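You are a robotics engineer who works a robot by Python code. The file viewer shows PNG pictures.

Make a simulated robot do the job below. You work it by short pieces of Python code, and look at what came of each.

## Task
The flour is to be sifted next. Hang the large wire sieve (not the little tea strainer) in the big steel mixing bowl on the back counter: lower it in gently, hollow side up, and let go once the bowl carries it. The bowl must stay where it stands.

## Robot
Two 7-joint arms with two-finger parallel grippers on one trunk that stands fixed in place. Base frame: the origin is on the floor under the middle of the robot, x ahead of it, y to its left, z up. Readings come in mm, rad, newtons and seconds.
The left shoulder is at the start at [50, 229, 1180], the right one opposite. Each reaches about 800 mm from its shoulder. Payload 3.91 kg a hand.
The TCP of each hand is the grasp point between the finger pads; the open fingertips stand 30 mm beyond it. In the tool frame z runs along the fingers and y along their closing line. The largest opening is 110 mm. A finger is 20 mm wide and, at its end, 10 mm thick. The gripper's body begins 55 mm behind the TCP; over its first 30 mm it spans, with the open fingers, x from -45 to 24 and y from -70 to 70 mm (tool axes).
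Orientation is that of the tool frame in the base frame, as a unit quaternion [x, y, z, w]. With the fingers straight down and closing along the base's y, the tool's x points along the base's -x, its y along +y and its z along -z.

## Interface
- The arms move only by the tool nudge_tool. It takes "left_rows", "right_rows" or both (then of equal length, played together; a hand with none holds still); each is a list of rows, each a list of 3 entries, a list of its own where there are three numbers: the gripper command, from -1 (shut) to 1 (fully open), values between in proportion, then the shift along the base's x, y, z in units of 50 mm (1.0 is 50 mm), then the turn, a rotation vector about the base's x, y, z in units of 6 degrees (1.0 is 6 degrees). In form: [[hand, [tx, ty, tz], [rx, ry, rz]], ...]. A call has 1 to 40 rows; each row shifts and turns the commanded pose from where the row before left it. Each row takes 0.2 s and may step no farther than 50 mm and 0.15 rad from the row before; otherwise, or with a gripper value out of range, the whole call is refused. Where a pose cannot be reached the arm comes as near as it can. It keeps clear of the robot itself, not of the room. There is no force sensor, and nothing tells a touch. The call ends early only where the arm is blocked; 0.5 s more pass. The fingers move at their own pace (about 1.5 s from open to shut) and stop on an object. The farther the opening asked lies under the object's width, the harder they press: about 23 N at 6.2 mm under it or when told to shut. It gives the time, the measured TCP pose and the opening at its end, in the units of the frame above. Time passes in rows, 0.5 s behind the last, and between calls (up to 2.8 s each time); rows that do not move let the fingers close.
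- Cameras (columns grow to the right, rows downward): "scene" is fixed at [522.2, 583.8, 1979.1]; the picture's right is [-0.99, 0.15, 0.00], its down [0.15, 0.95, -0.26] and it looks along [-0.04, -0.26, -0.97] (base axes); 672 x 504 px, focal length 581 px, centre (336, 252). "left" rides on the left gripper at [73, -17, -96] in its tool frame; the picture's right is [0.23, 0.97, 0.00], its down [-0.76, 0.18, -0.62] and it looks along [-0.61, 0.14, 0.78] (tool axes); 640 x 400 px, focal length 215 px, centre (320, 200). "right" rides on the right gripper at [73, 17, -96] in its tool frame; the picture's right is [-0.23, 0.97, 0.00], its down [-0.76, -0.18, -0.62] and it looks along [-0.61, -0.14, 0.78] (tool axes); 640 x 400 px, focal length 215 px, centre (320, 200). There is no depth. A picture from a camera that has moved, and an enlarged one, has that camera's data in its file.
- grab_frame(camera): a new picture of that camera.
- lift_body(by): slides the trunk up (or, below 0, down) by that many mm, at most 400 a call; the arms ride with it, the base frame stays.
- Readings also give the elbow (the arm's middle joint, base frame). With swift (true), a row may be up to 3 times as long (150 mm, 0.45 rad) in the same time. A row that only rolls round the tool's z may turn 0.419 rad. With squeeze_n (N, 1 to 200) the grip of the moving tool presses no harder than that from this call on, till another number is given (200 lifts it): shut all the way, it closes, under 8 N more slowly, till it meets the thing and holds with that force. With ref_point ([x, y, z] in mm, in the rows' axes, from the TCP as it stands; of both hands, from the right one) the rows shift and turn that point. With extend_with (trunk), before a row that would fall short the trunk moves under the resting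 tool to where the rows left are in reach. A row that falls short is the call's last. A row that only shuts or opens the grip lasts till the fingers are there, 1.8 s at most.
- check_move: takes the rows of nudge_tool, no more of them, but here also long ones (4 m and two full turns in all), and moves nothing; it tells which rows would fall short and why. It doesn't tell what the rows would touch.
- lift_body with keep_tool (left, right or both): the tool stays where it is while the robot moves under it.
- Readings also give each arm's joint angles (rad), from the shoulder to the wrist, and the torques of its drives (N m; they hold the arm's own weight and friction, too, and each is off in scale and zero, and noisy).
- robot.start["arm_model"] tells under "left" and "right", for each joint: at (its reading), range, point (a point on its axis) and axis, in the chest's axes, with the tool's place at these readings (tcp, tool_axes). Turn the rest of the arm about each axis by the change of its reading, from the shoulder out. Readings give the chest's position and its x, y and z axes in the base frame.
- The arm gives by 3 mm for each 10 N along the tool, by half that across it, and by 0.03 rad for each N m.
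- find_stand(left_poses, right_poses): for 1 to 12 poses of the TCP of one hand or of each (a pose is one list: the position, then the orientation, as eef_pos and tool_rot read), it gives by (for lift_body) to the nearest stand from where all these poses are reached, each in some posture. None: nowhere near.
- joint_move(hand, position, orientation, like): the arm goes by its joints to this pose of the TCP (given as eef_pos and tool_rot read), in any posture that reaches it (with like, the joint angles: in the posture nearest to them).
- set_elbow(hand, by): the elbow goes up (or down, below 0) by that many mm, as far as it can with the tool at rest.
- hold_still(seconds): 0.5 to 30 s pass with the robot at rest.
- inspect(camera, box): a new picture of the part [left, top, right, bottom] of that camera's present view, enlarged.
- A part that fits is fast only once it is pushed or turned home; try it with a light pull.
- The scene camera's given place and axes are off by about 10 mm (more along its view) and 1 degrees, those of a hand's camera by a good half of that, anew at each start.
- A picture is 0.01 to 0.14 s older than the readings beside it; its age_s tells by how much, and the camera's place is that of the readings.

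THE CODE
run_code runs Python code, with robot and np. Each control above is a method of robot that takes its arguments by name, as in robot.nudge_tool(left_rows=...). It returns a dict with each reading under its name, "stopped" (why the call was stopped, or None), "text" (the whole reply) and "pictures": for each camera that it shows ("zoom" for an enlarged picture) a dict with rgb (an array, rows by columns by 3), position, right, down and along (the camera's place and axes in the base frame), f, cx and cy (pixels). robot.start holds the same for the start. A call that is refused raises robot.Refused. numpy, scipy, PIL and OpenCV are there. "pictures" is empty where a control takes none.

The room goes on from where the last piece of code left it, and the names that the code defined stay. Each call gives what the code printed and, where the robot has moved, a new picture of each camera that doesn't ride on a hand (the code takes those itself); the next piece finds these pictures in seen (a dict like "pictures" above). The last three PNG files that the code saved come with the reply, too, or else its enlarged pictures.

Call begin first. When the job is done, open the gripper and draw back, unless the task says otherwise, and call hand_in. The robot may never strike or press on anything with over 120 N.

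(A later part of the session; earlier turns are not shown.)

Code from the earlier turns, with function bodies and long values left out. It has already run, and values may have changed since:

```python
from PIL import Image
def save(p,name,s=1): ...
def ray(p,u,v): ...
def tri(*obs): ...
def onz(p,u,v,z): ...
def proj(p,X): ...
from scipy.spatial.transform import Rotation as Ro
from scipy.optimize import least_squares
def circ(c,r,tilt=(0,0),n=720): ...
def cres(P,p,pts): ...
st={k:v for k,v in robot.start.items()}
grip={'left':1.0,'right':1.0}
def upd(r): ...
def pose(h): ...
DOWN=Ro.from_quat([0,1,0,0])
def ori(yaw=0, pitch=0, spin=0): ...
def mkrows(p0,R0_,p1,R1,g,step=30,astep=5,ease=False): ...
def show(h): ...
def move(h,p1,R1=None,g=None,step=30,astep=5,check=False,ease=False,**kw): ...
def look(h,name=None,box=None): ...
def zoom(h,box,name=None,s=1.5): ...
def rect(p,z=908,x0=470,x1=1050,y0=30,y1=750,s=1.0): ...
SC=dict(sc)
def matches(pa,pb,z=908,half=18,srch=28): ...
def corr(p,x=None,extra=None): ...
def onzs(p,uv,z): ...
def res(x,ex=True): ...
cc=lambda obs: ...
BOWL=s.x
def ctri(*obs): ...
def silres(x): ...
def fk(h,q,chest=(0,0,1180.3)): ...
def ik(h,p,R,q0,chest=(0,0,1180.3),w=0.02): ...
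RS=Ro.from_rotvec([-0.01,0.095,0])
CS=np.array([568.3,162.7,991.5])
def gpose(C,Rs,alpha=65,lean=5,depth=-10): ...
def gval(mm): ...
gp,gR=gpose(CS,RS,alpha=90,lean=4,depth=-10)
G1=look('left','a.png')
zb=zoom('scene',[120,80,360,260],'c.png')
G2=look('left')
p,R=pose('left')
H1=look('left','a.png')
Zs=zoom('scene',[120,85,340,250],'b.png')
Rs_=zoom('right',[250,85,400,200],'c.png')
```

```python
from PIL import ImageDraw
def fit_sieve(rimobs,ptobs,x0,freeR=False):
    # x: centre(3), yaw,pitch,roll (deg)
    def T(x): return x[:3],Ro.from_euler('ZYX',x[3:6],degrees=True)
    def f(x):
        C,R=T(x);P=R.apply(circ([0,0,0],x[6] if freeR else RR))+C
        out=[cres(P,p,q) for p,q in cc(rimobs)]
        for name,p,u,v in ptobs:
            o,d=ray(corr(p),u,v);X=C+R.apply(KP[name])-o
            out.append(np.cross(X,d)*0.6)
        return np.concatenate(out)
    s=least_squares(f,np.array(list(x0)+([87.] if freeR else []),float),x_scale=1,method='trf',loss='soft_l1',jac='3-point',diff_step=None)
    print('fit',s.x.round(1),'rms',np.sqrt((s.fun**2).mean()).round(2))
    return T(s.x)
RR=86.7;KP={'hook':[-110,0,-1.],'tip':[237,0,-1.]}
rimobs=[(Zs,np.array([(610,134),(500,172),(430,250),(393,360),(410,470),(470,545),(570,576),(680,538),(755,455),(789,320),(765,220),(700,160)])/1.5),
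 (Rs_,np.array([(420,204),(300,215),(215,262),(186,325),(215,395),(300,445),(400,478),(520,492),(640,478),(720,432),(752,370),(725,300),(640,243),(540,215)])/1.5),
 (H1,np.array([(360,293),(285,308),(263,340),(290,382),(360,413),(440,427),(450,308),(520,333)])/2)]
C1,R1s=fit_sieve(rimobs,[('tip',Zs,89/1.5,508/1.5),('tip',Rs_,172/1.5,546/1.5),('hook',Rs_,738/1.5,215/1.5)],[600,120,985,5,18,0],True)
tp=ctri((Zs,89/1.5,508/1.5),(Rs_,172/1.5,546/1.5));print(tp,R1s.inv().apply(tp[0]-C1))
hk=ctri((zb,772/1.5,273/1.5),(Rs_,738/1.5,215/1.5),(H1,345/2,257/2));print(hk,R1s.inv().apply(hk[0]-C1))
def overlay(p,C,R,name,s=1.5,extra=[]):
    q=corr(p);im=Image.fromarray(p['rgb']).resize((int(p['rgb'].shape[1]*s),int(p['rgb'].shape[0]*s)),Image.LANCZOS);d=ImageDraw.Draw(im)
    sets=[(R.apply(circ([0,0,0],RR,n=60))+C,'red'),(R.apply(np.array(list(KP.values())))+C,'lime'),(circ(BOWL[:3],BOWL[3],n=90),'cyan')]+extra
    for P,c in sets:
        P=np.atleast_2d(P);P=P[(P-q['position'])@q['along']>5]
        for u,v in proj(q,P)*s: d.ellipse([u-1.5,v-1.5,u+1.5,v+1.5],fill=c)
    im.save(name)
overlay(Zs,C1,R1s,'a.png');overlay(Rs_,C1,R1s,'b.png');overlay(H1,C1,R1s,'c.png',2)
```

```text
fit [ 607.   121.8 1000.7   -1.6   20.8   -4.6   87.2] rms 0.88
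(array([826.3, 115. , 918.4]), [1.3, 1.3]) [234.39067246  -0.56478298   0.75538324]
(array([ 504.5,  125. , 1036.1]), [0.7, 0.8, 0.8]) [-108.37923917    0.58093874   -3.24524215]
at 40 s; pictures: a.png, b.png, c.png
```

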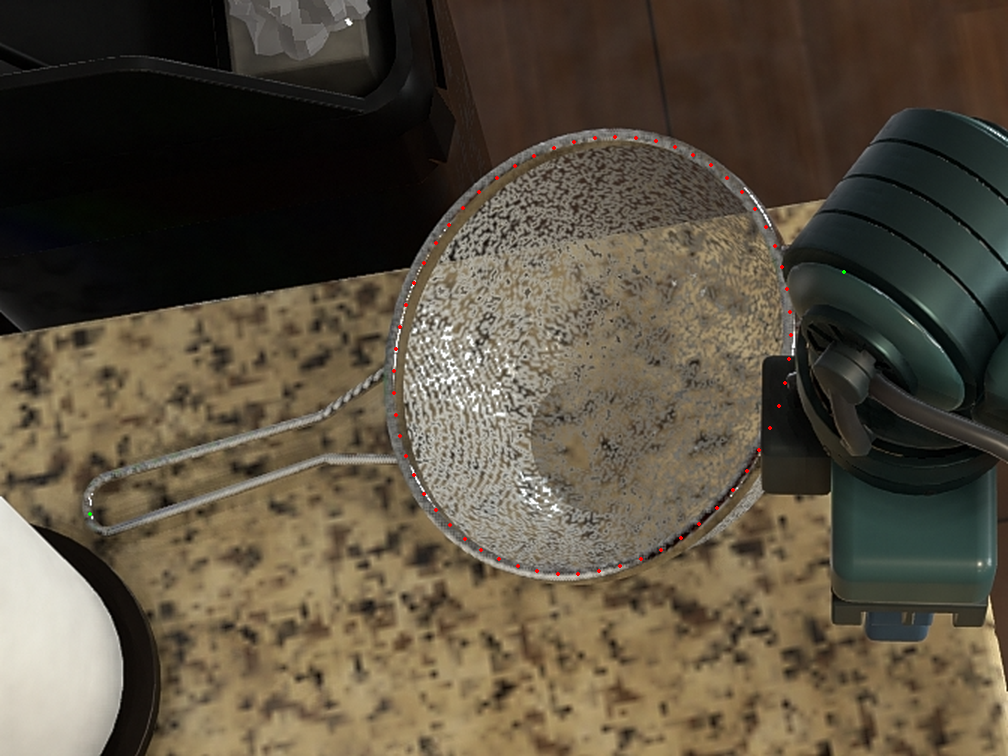

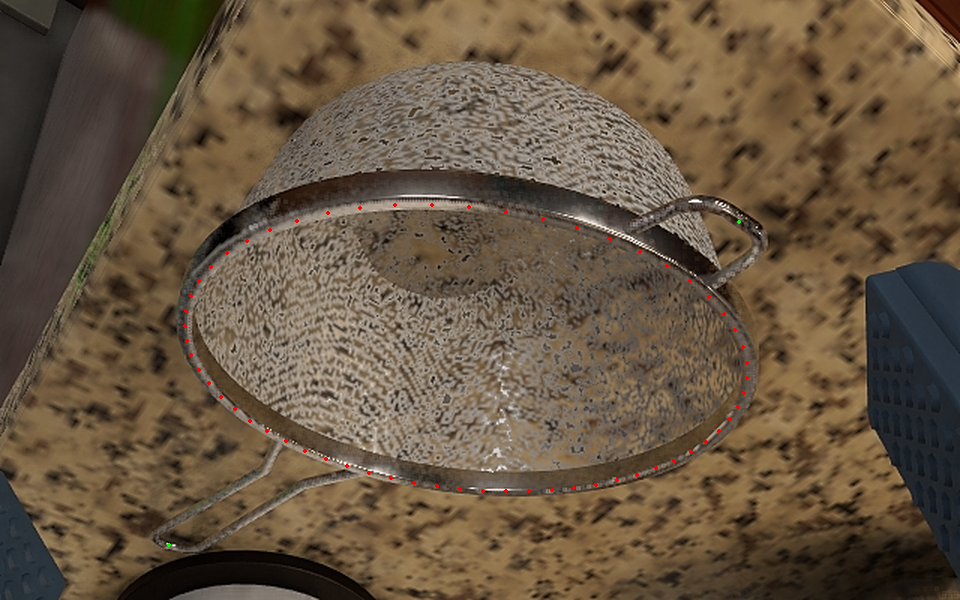

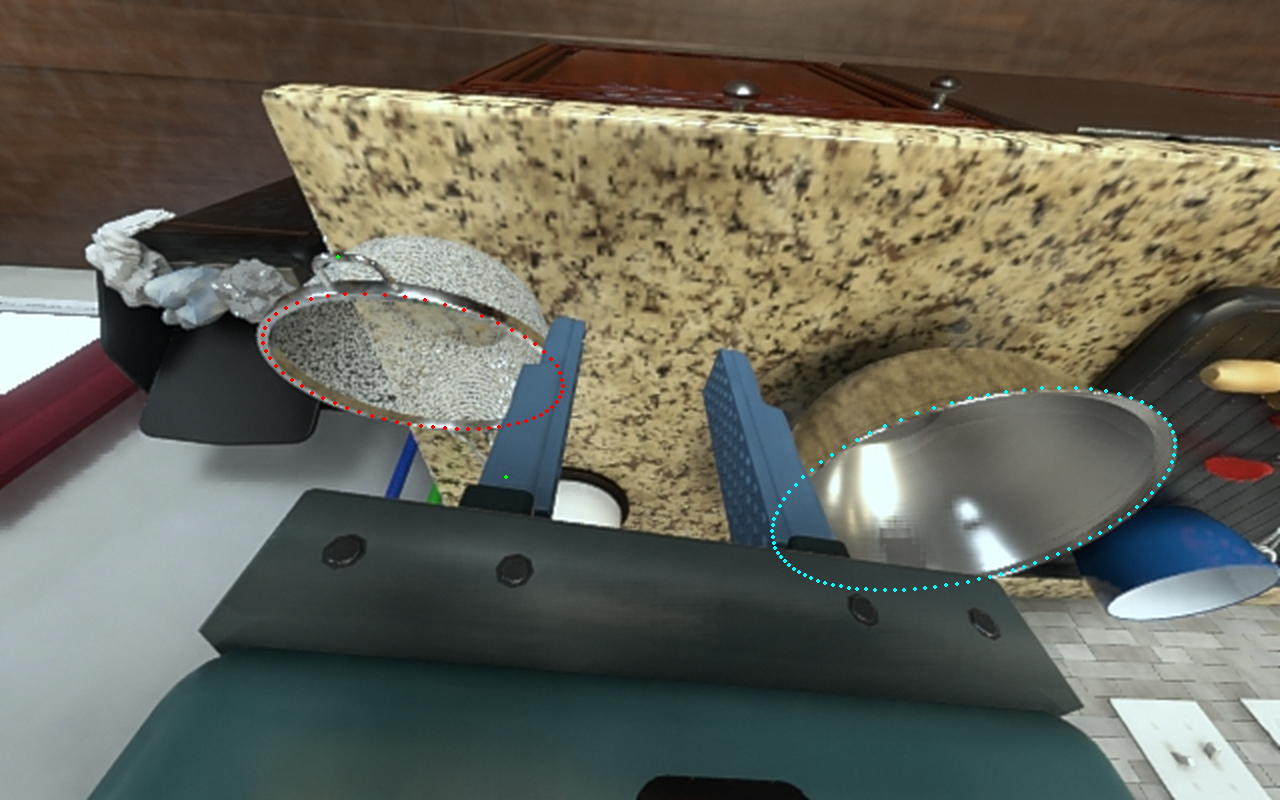

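```python
RR=87.2;KP={'hook':[-109,0,-2.5],'tip':[235,0,-1.]}
def gpose(C,Rs,alpha=90,lean=2,skew=18,depth=-10):
    Rz=Ro.from_euler('z',alpha-90,degrees=True)
    Rt=Rs*Rz*Ro.from_euler('x',-lean,degrees=True)*Ro.from_euler('y',-skew,degrees=True)*DOWN
    rim=C+Rs.apply(Rz.apply([0,RR,0]))
    return rim+Rt.apply([0,0,depth]),Rt
gp,gR=gpose(C1,R1s);print(gp,gR.as_matrix().round(3))
move('left',gp-gR.apply([0,0,110]),gR,step=15,ease=True)
H2=look('left');overlay(H2,C1,R1s,'a.png',2)
move('left',gp-gR.apply([0,0,50]),gR,step=8,ease=True)
H3=look('left');overlay(H3,C1,R1s,'b.png',2)
Rs2=zoom('right',[260,85,440,230]);overlay(Rs2,C1,R1s,'c.png')
```

```text
[ 607.42288     209.7965564  1004.08050855] [[-0.999 -0.013 -0.049]
 [-0.007  0.994 -0.109]
 [ 0.05  -0.108 -0.993]]
left t 42.1 p [ 612.2  221.6 1114.3] z [-0.048 -0.108 -0.993] y [-0.009  0.994 -0.108] gap 43.9 q [1.613, 0.429, -1.445, 0.831, 1.623, -1.7, 0.421] elbow [340.0, 338.6, 1264.7] chest [0.7, 0.9, 1250.1]
left t 44.7 p [ 610.4  217.6 1051.6] z [-0.047 -0.11  -0.993] y [-0.013  0.994 -0.11 ] gap 43.9 q [1.503, 0.438, -1.445, 0.867, 1.583, -1.606, 0.438] elbow [341.2, 344.5, 1233.1] chest [0.6, 1.0, 1250.1]
at 45 s; pictures: scene, a.png, b.png, c.png
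```

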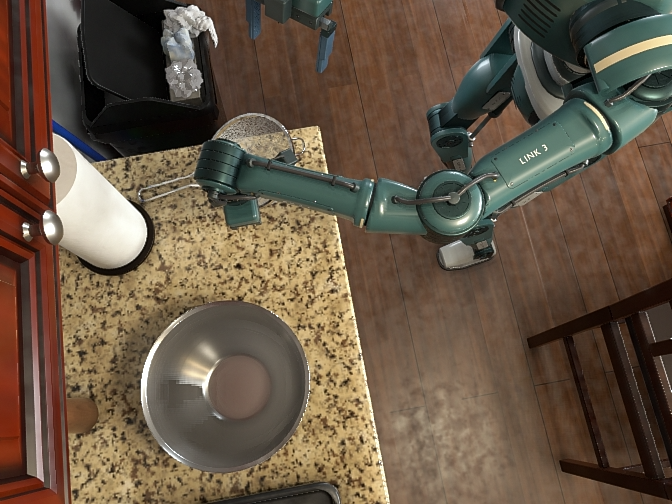

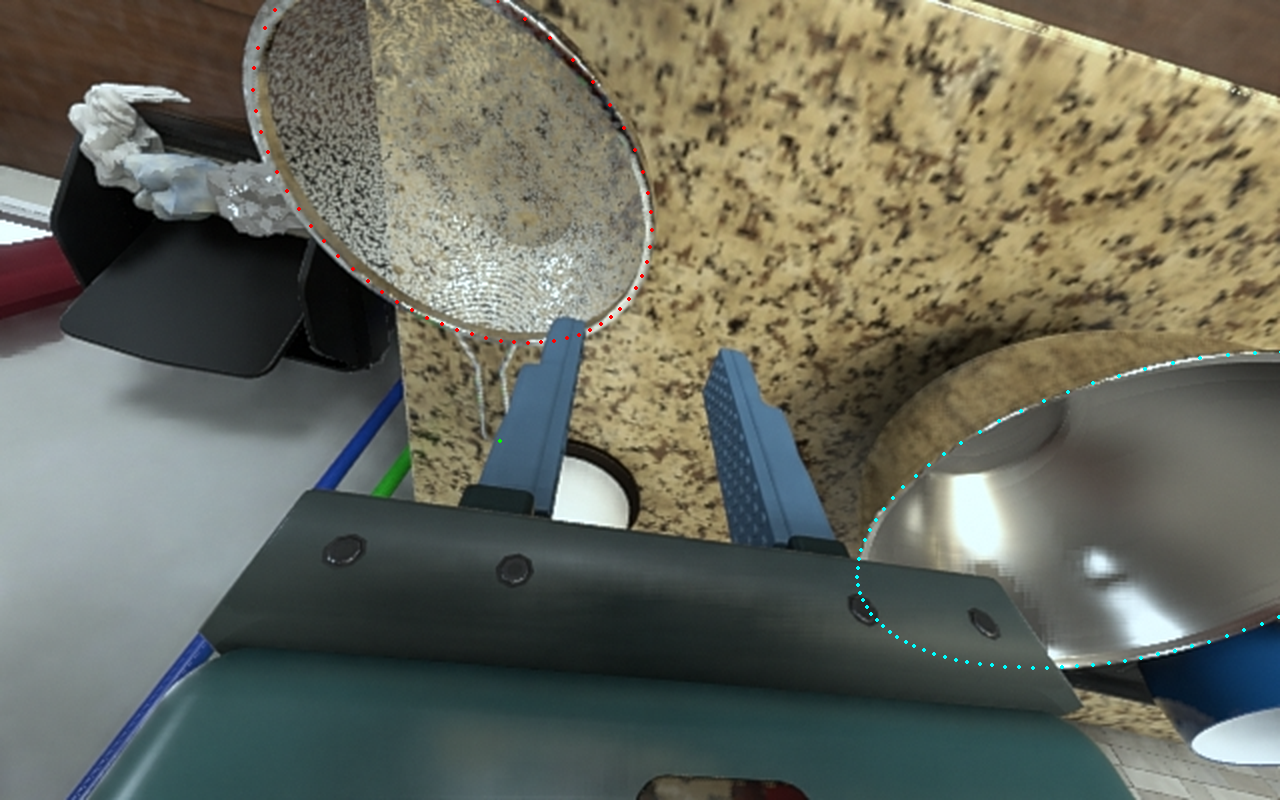

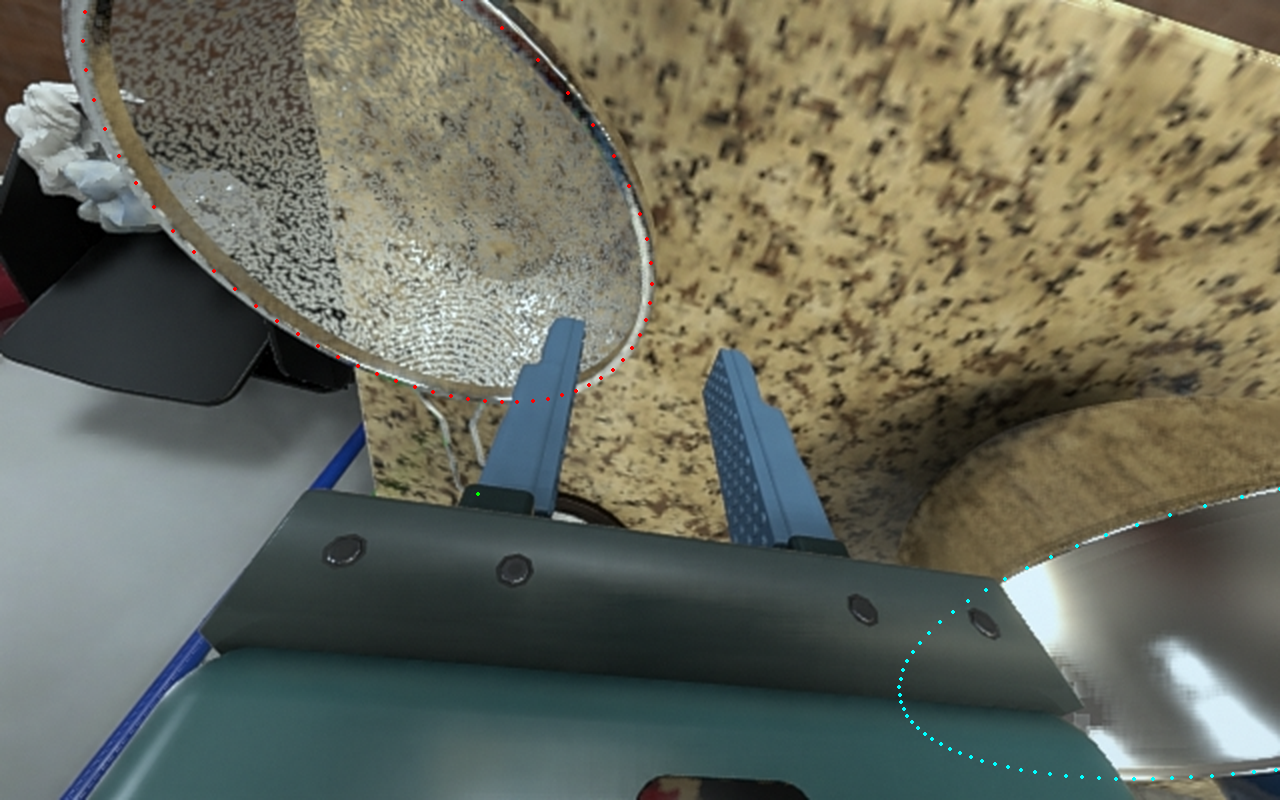

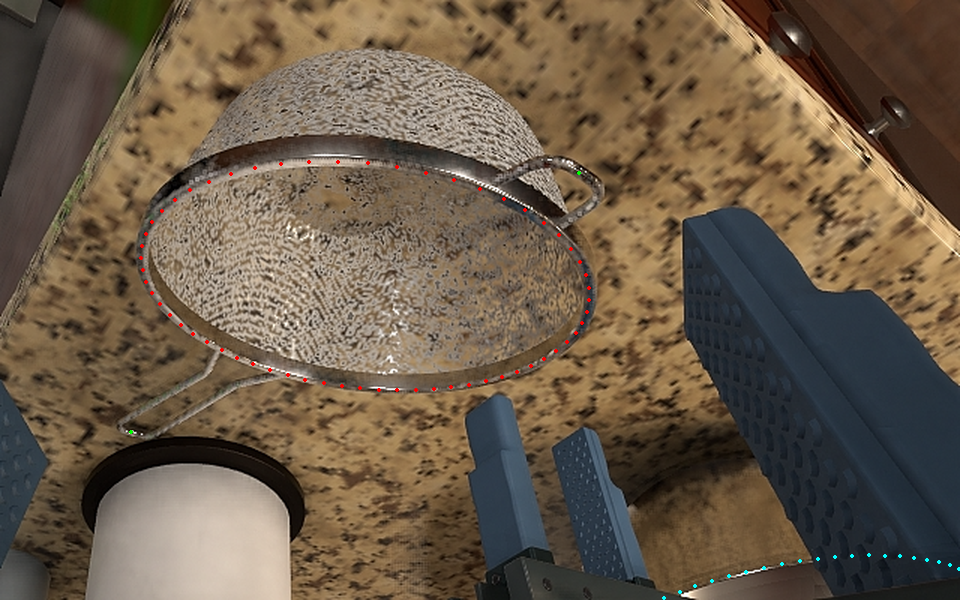

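```python
move('left',gp+[0,-0.7,0],gR,step=6,ease=True)
H4=look('left');overlay(H4,C1,R1s,'a.png',2)
Rs3=zoom('right',[300,100,430,210]);overlay(Rs3,C1,R1s,'b.png')
print(st['left_joint torques'])
```

```text
left t 47.5 p [ 608.2  207.3 1004.6] z [-0.047 -0.11  -0.993] y [-0.015  0.994 -0.11 ] gap 43.9 q [1.421, 0.426, -1.447, 0.874, 1.548, -1.527, 0.45] elbow [336.8, 336.5, 1208.9] chest [0.6, 1.0, 1250.1]
[15.3, -0.41, 4.76, 0.64, 0.13, 0.05, -0.04]
at 47 s; pictures: scene, a.png, b.png
```

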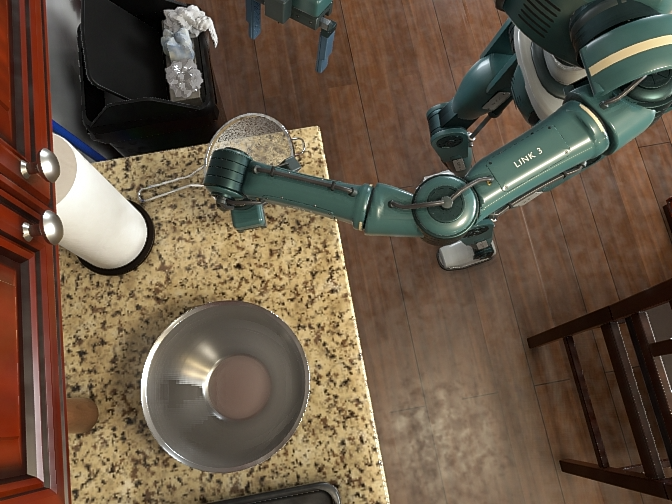

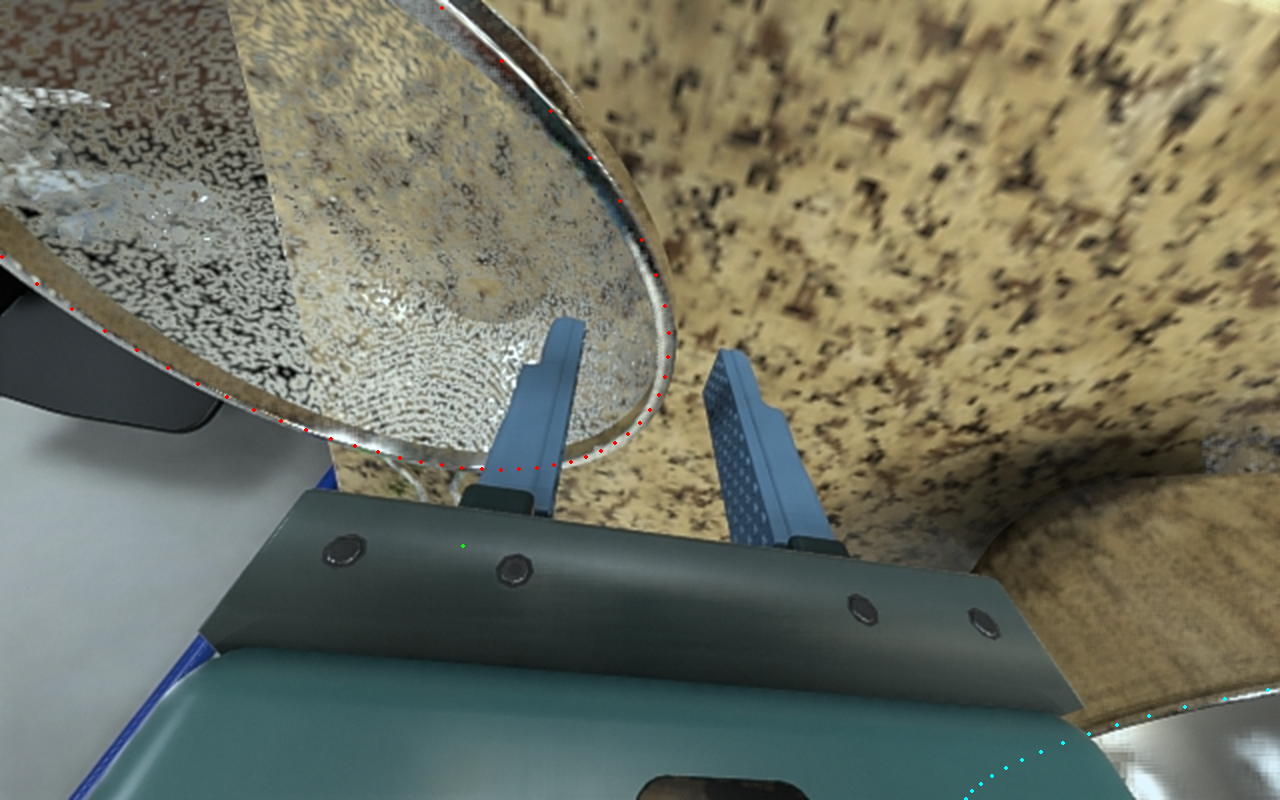

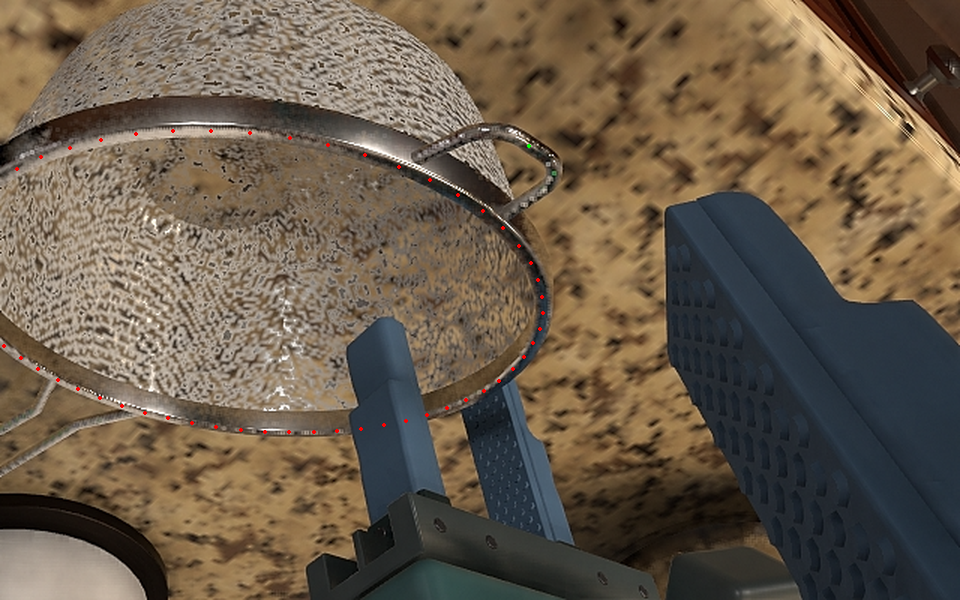

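```python
def setgrip(h,mms,**kw):
    rows=[[float(max(-1,gval(m))),[0,0,0],[0,0,0]] for m in mms]
    grip[h]=rows[-1][0]
    r=upd(robot.nudge_tool(**{h+'_rows':rows},**kw));print(r['stopped']);show(h)
p,R=pose('left')
move('left',p+[0,1.2,-1],R)
setgrip('left',[34,26,20,16,12,8,4,0,0,0])
H5=look('left');overlay(H5,C1,R1s,'a.png',2)
Rs4=zoom('right',[260,85,440,230]);overlay(Rs4,C1,R1s,'b.png')
```

```text
left t 48.1 p [ 607.2  208.5 1003.1] z [-0.047 -0.11  -0.993] y [-0.015  0.994 -0.11 ] gap 43.9 q [1.419, 0.428, -1.447, 0.876, 1.546, -1.525, 0.449] elbow [336.0, 339.7, 1210.1] chest [0.5, 1.1, 1250.1]
None
left t 50.5 p [ 607.7  207.6 1005.7] z [-0.049 -0.12  -0.992] y [-0.011  0.993 -0.12 ] gap 6.0 q [1.419, 0.424, -1.442, 0.866, 1.553, -1.529, 0.438] elbow [337.2, 337.8, 1208.7] chest [0.3, 0.9, 1250.1]
at 51 s; pictures: scene, a.png, b.png
```

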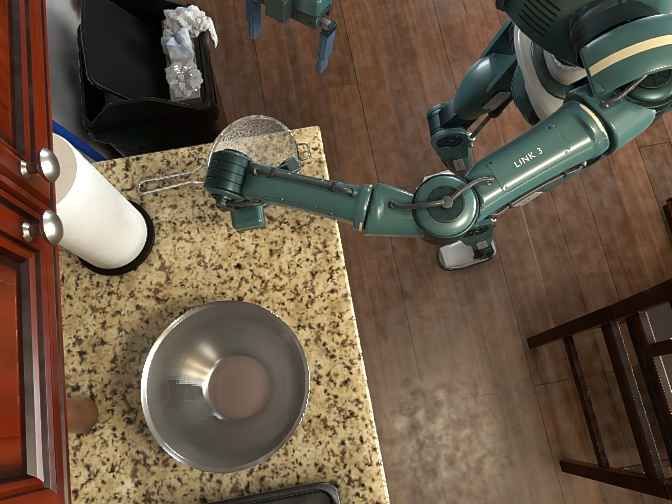

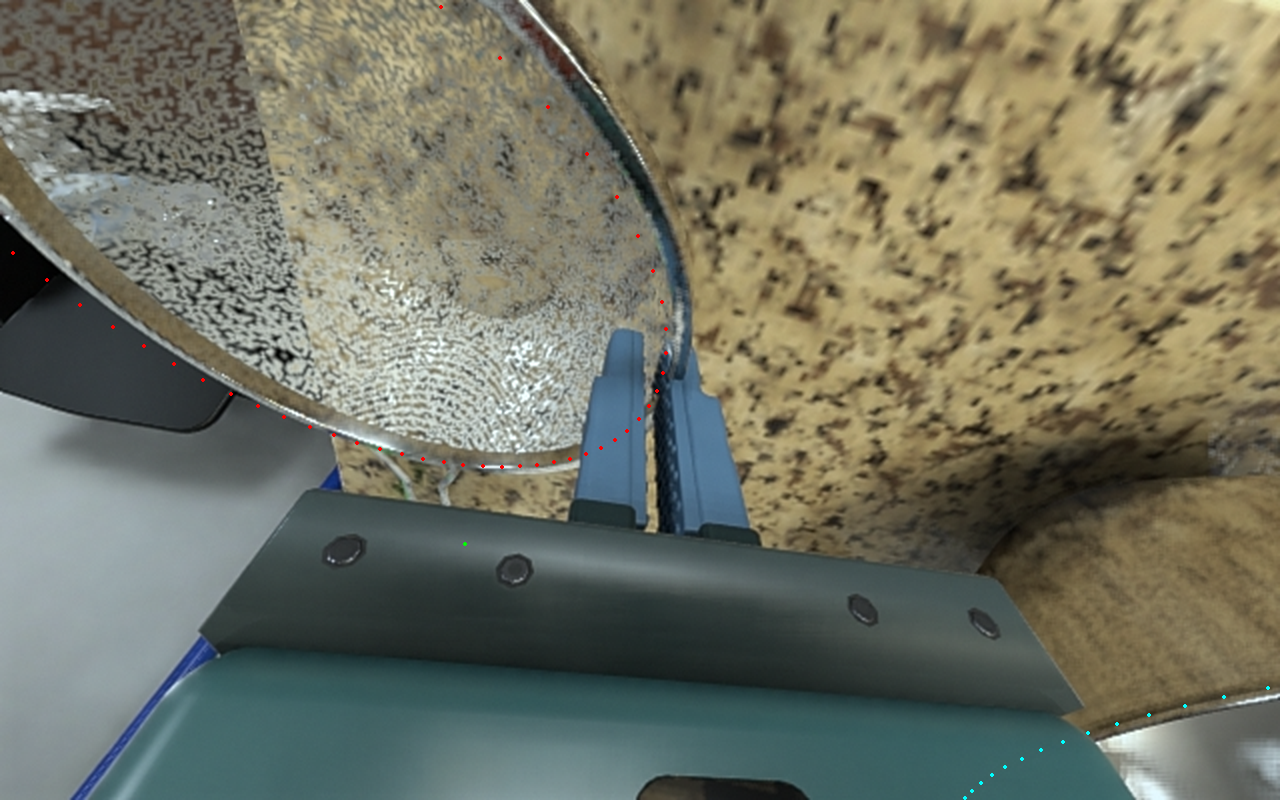

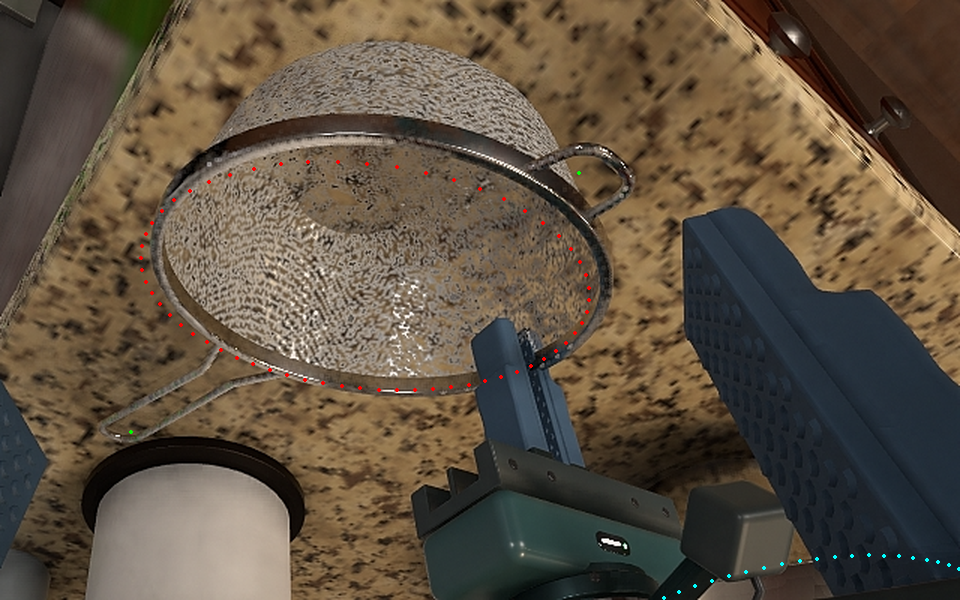

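```python
p,R=pose('left')
move('left',p+[-6,4,30],R,step=5,ease=True)
H6=look('left','a.png')
upd(robot.hold_still(seconds=2))
H7=look('left','b.png')
Rs5=zoom('right',[260,95,440,240],'c.png')
print(st['left_joint torques'])
```

```text
left t 52.8 p [ 601.8  211.  1033. ] z [-0.053 -0.106 -0.993] y [-0.013  0.994 -0.106] gap 3.9 q [1.464, 0.464, -1.45, 0.937, 1.569, -1.573, 0.478] elbow [334.7, 349.7, 1224.6] chest [-0.3, 0.4, 1254.4]
[16.37, 0.23, 5.44, 0.69, 0.23, 0.08, -0.01]
at 55 s; pictures: scene, a.png, b.png, c.png
```

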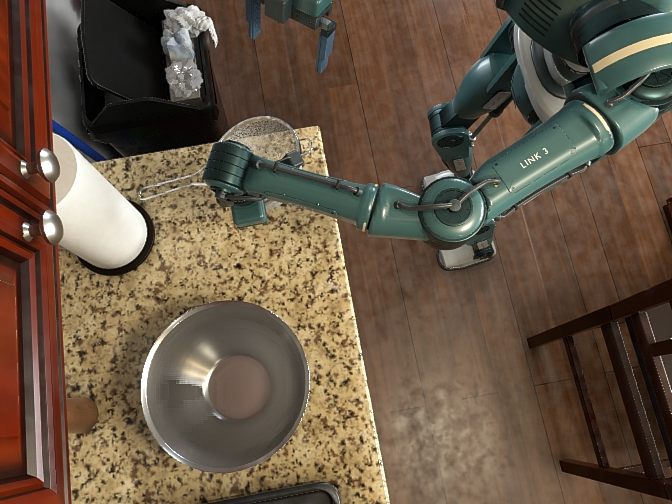

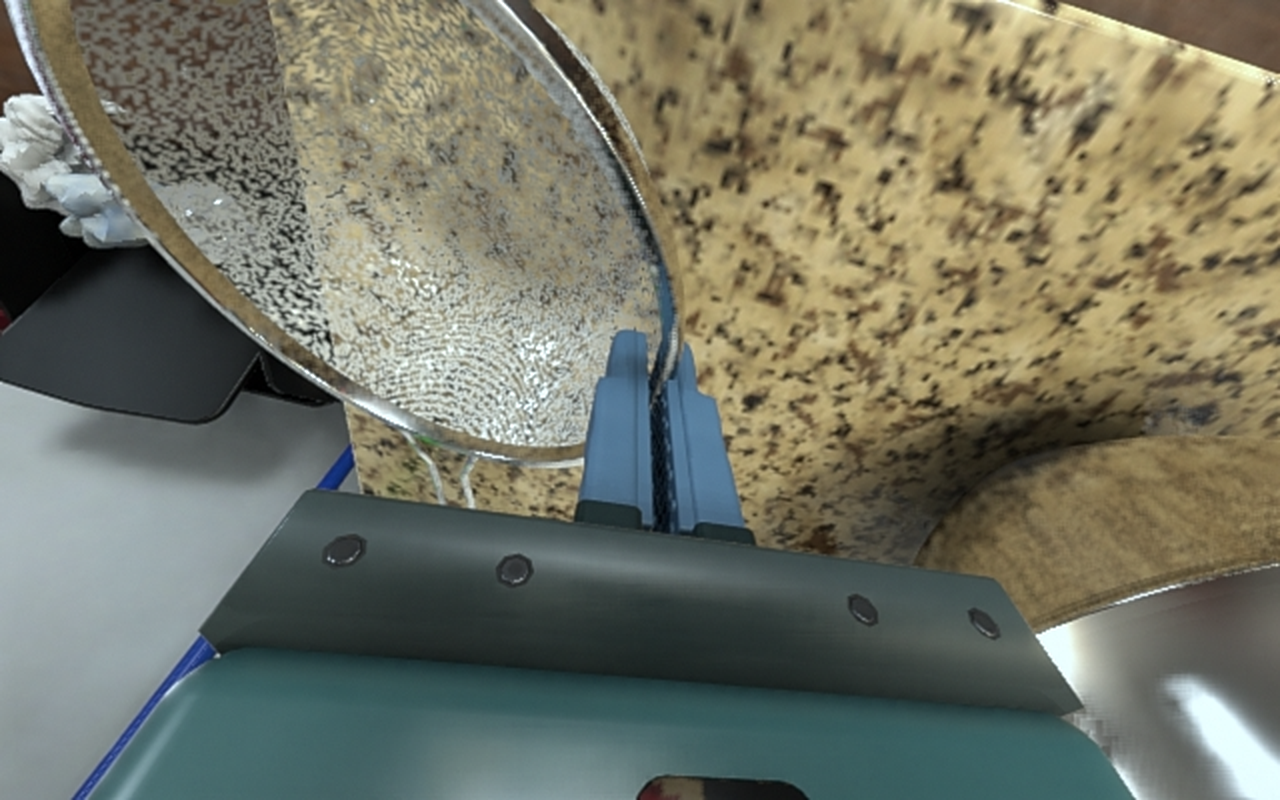

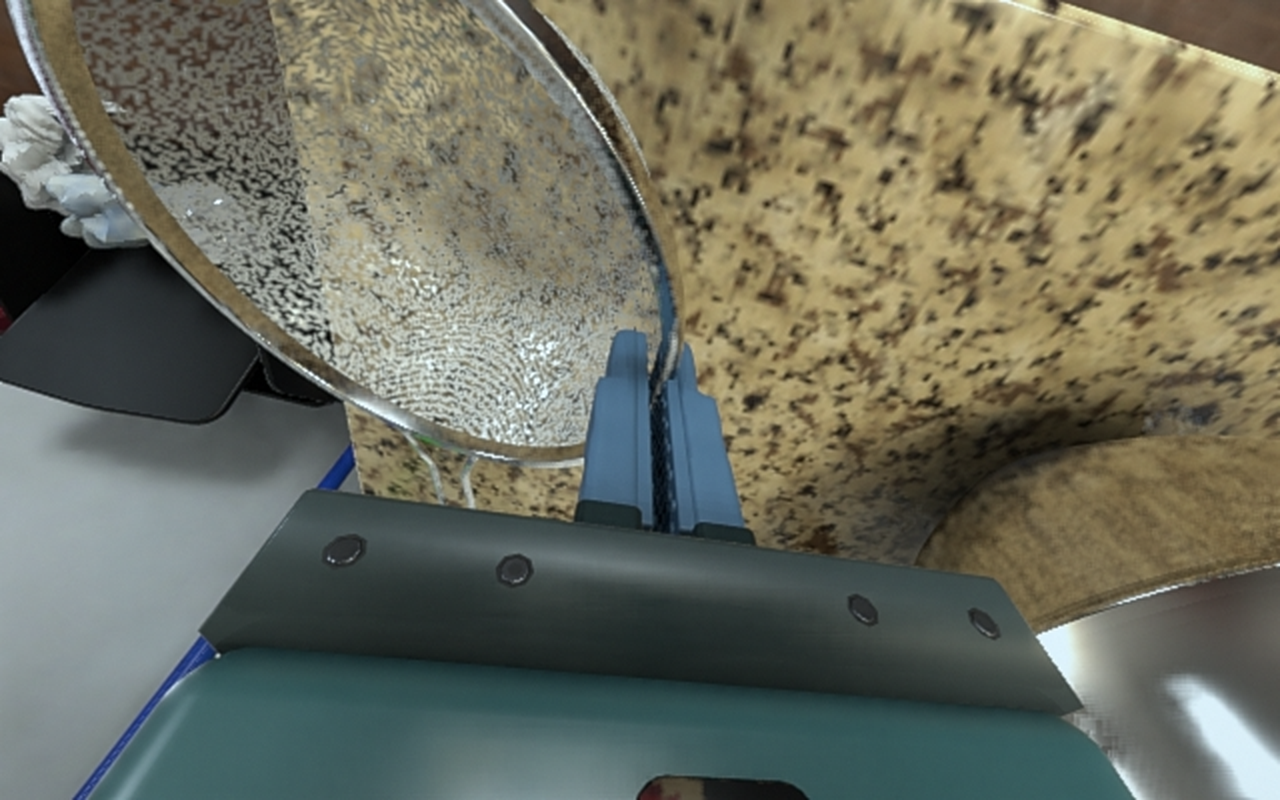

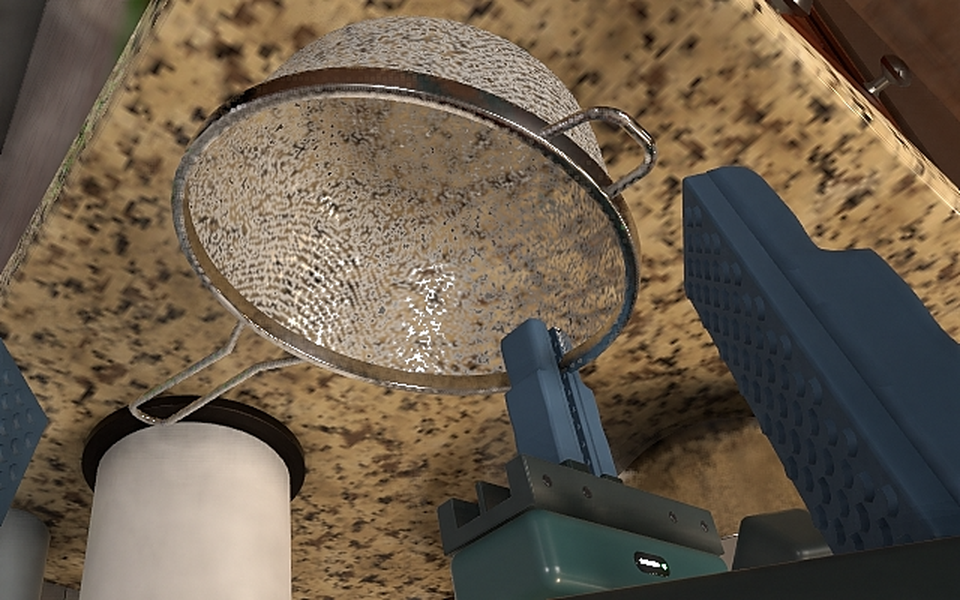

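```python
rimobs=[(Rs5,np.array([(340,92),(260,103),(200,140),(178,195),(200,265),(260,330),(340,373),(440,391),(490,389),(600,345),(632,280),(612,215),(540,140),(440,103)])/1.5),
 (H7,np.array([(15,20),(60,110),(140,228),(240,328),(340,398),(440,444),(540,463),(490,20),(580,115),(640,205),(665,290)])/2)]
C2,R2s_=fit_sieve(rimobs,[('tip',Rs5,145/1.5,419/1.5),('hook',Rs5,632/1.5,124/1.5)],[600,130,1000,0,15,15])
overlay(Rs5,C2,R2s_,'a.png');overlay(H7,C2,R2s_,'b.png',2)
Zs2=zoom('scene',[120,85,340,250]);overlay(Zs2,C2,R2s_,'c.png')
p,R=pose('left');HC=R.inv().apply(C2-p);HR=R.inv()*R2s_
print(HC.round(1),HR.as_matrix().round(3)); print('tcp in sieve',R2s_.inv().apply(p-C2).round(1))
```

```text
fit [ 595.7  126.7 1015.3   -1.1   18.     6.2] rms 1.35
[  5.8 -81.6  26.7] [[-0.966 -0.054 -0.252]
 [ 0.002  0.976 -0.217]
 [ 0.257 -0.211 -0.943]]
tcp in sieve [-1.1 85.6  8.9]
at 55 s; pictures: a.png, b.png, c.png
```

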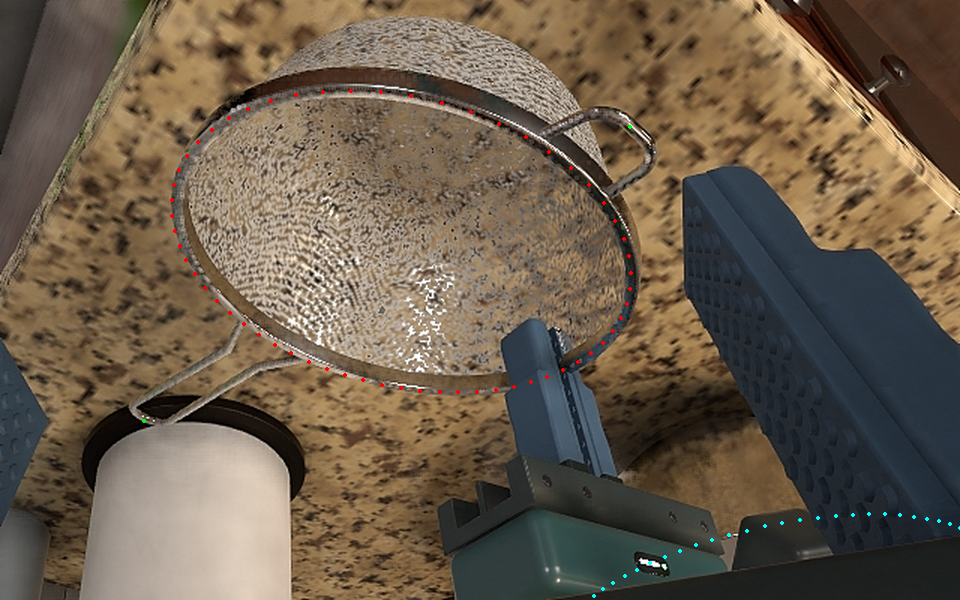

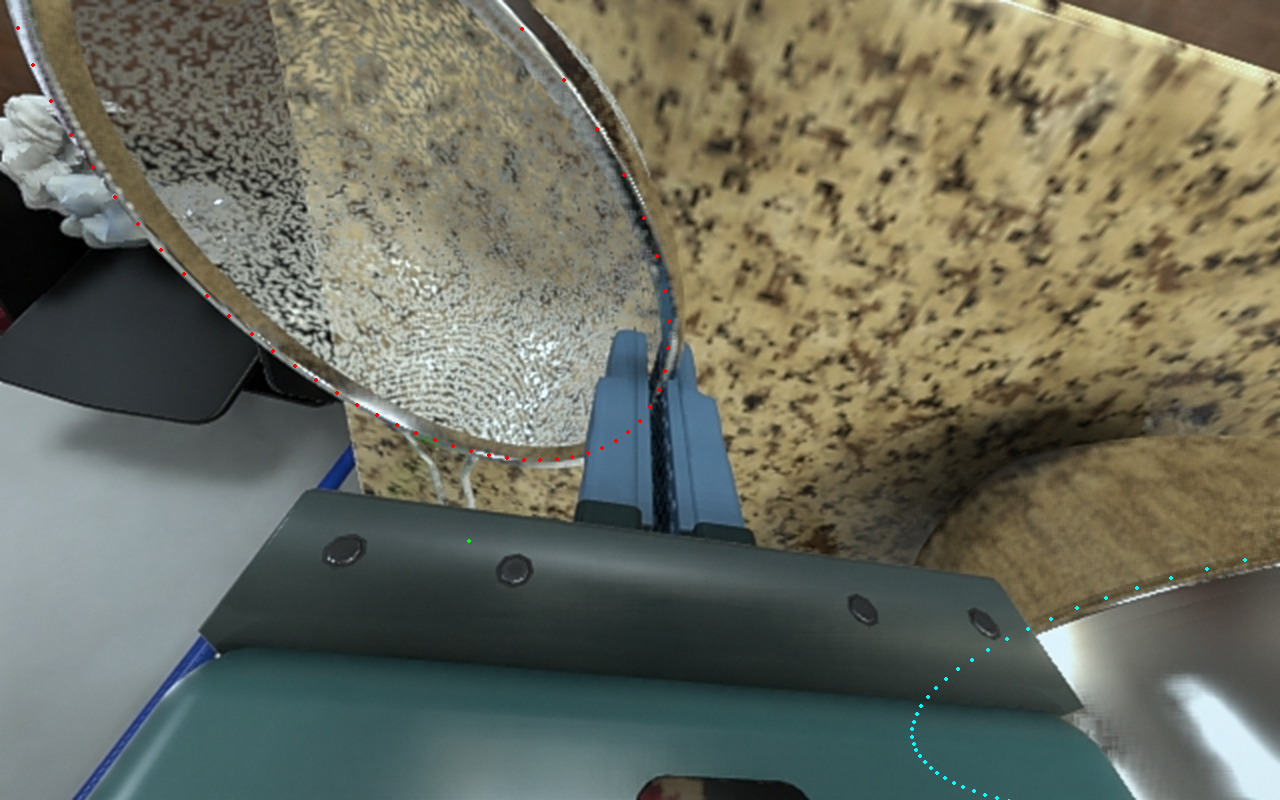

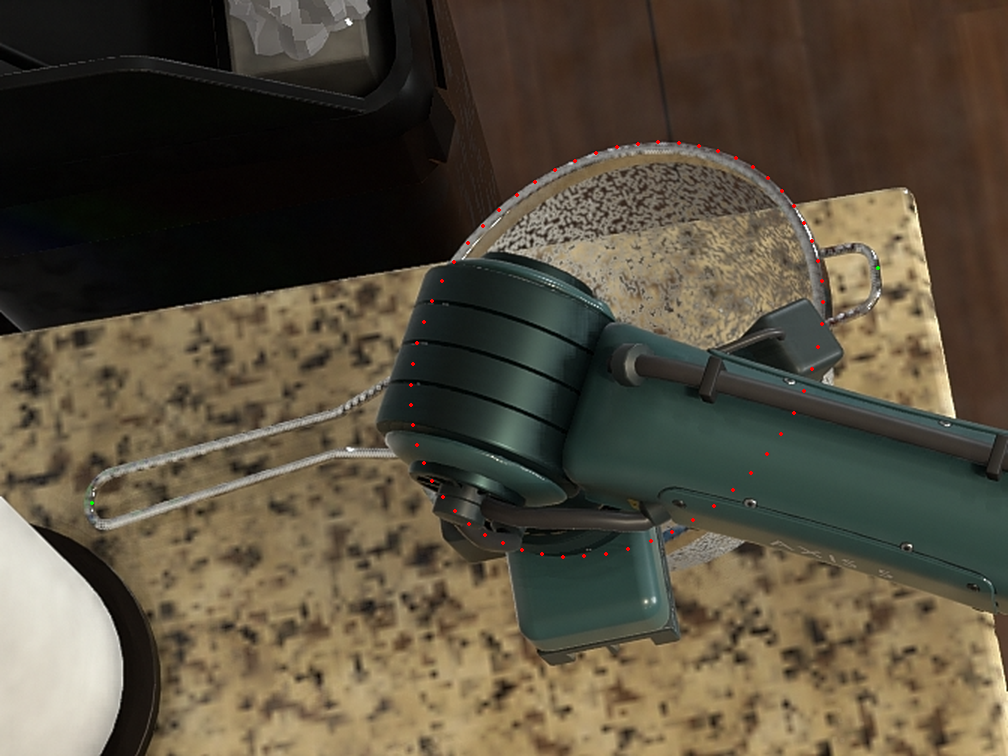

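```python
print('towel base',onz(corr(SC),154,235,920),onz(corr(SC),112,276,920))
def SR(yaw,pitch=0,roll=0): return Ro.from_euler('ZYX',[yaw,pitch,roll],degrees=True)
def tool_for(C,Rs):
    Rt=Rs*HR.inv();return np.array(C,float)-Rt.apply(HC),Rt
def sieve_now():
    p,R=pose('left');return p+R.apply(HC),R*HR
def smove(C,Rs,**kw):
    p,R=tool_for(C,Rs);r=move('left',p,R,**kw)
    c,Rr=sieve_now();print('  sieve',c.round(1),Rr.as_euler('ZYX',degrees=True).round(1));return r
move('right',[420,-60,1220],ori(35,15))
smove([570,155,1075],SR(0,12,2),step=10,astep=2,ease=True)
smove([540,220,1150],SR(5,0,0),step=12,astep=2,ease=True)
H8=look('left');overlay(H8,*sieve_now(),'a.png',2)
R3=look('right');overlay(R3,*sieve_now(),'b.png',2)
p0,R0_=pose('left');p1,R1_=tool_for([580,330,1160],SR(50));p2,R2_=tool_for([688,472,1160],SR(90));p3,R3_=tool_for([688,472,1036],SR(90))
rows=mkrows(p0,R0_,p1,R1_,-1)+mkrows(p1,R1_,p2,R2_,-1)+mkrows(p2,R2_,p3,R3_,-1)
print(robot.check_move(left_rows=rows)['text'])
```

```text
towel base [806.9 197.2 920. ] [890.1 261.7 920. ]
right t 56.1 p [ 418.2  -60.3 1221.5] z [ 0.219  0.144 -0.965] y [-0.573  0.82  -0.008] gap 109.8 q [2.019, 0.555, -1.588, 1.902, 1.819, -1.463, 0.752] elbow [297.8, -376.5, 1367.4] chest [-0.5, 0.5, 1254.4]
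left t 58.7 p [ 570.6  242.  1087.9] z [ 0.053 -0.176 -0.983] y [-0.035  0.983 -0.178] gap 3.9 q [1.545, 0.71, -1.443, 1.272, 1.642, -1.532, 0.602] elbow [299.5, 415.6, 1244.2] chest [0.2, 0.2, 1248.7]
  sieve [ 569.1  156.8 1075.9] [-0.  12.   2.1]
left t 61.5 p [ 532.   304.4 1157.8] z [ 0.276 -0.191 -0.942] y [-0.086  0.971 -0.222] gap 3.9 q [1.604, 1.028, -1.339, 1.606, 1.606, -1.489, 0.703] elbow [225.1, 483.6, 1261.1] chest [0.6, 0.3, 1248.5]
  sieve [ 540.8  219.2 1149.3] [ 5.2 -0.  -0.3]
every row is in reach
at 62 s; pictures: scene, a.png, b.png
```

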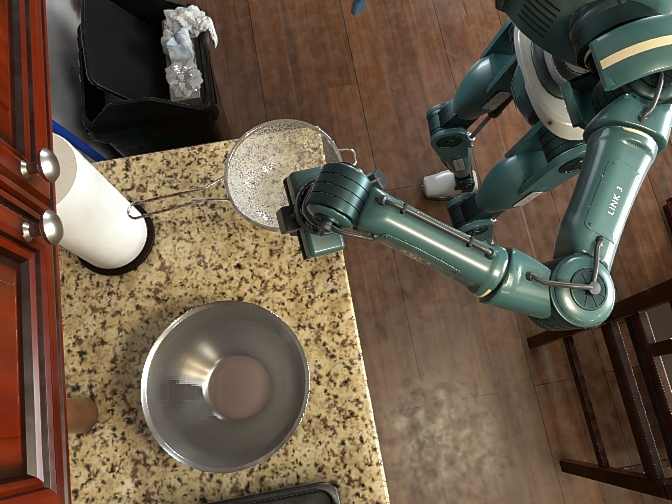

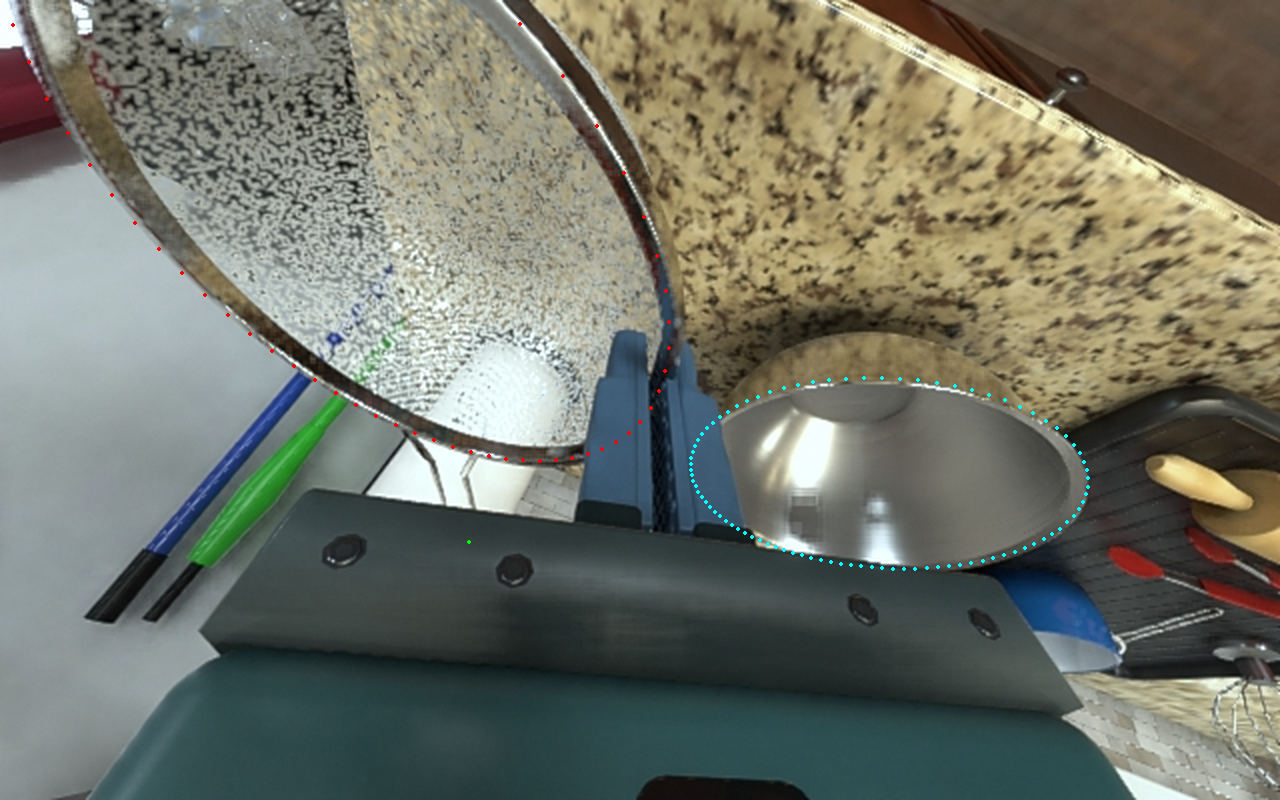

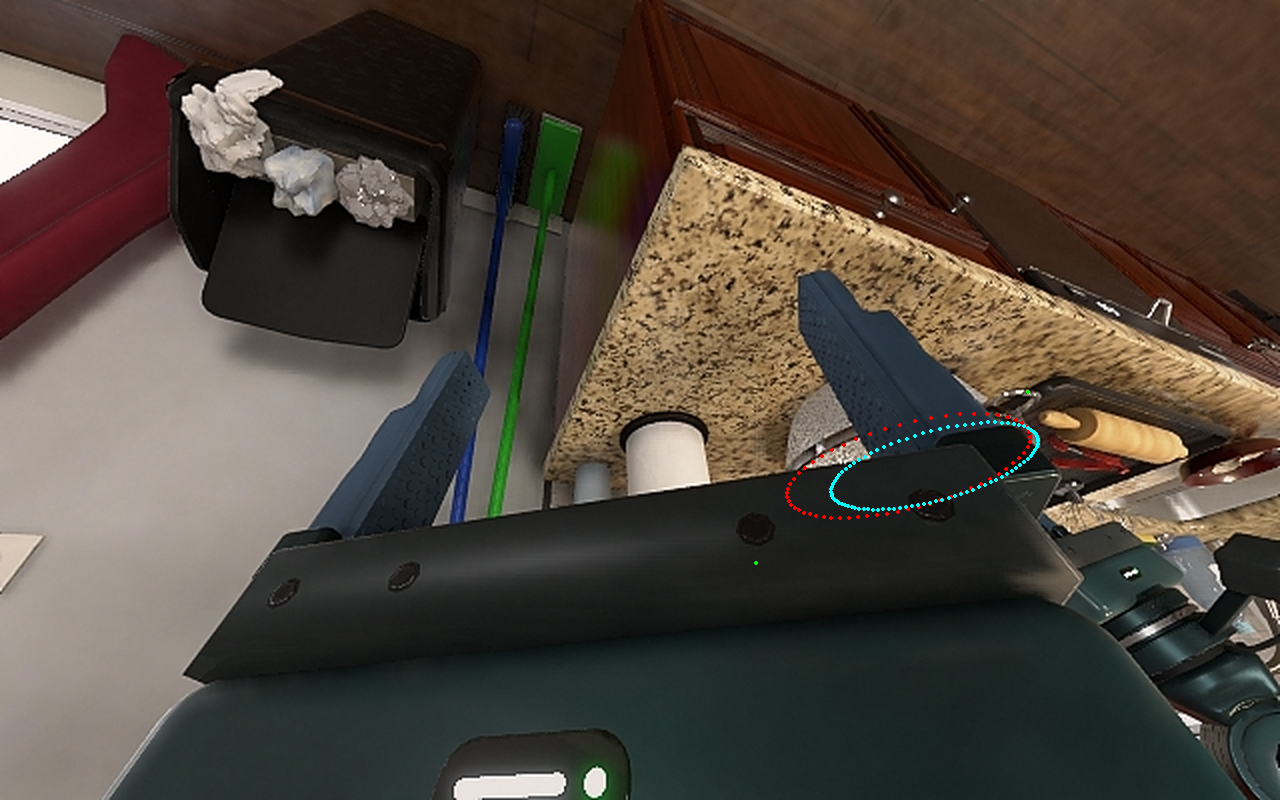

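```python
smove([580,330,1160],SR(50),step=15,astep=3.5,ease=True)
smove([688,478,1150],SR(90),step=15,astep=3.5,ease=True)
H9=look('left');overlay(H9,*sieve_now(),'a.png',2)
Zs3=zoom('scene',[90,250,370,504]);overlay(Zs3,*sieve_now(),'b.png')
move('right',[560,170,1120],ori(55,45),check=True)
```

```text
left t 65.2 p [ 513.1  383.7 1169.7] z [ 0.33   0.064 -0.942] y [-0.743  0.634 -0.217] gap 3.9 q [1.632, 1.147, -1.333, 1.681, 1.403, -1.6, 1.403] elbow [194.1, 504.0, 1264.3] chest [0.7, 0.2, 1248.5]
  sieve [ 579.1  329.2 1160.8] [49.7 -0.3  0. ]
left t 68.5 p [ 602.8  476.1 1158.6] z [ 0.206  0.257 -0.944] y [-0.977 -0.001 -0.213] gap 3.9 q [1.681, 0.834, -1.429, 0.965, 1.216, -1.616, 1.691] elbow [271.6, 443.6, 1273.3] chest [-0.3, 0.9, 1245.1]
  sieve [ 688.3  477.4 1149.3] [90.1  0.1  0.3]
every row is in reach
at 69 s; pictures: scene, a.png, b.png
```

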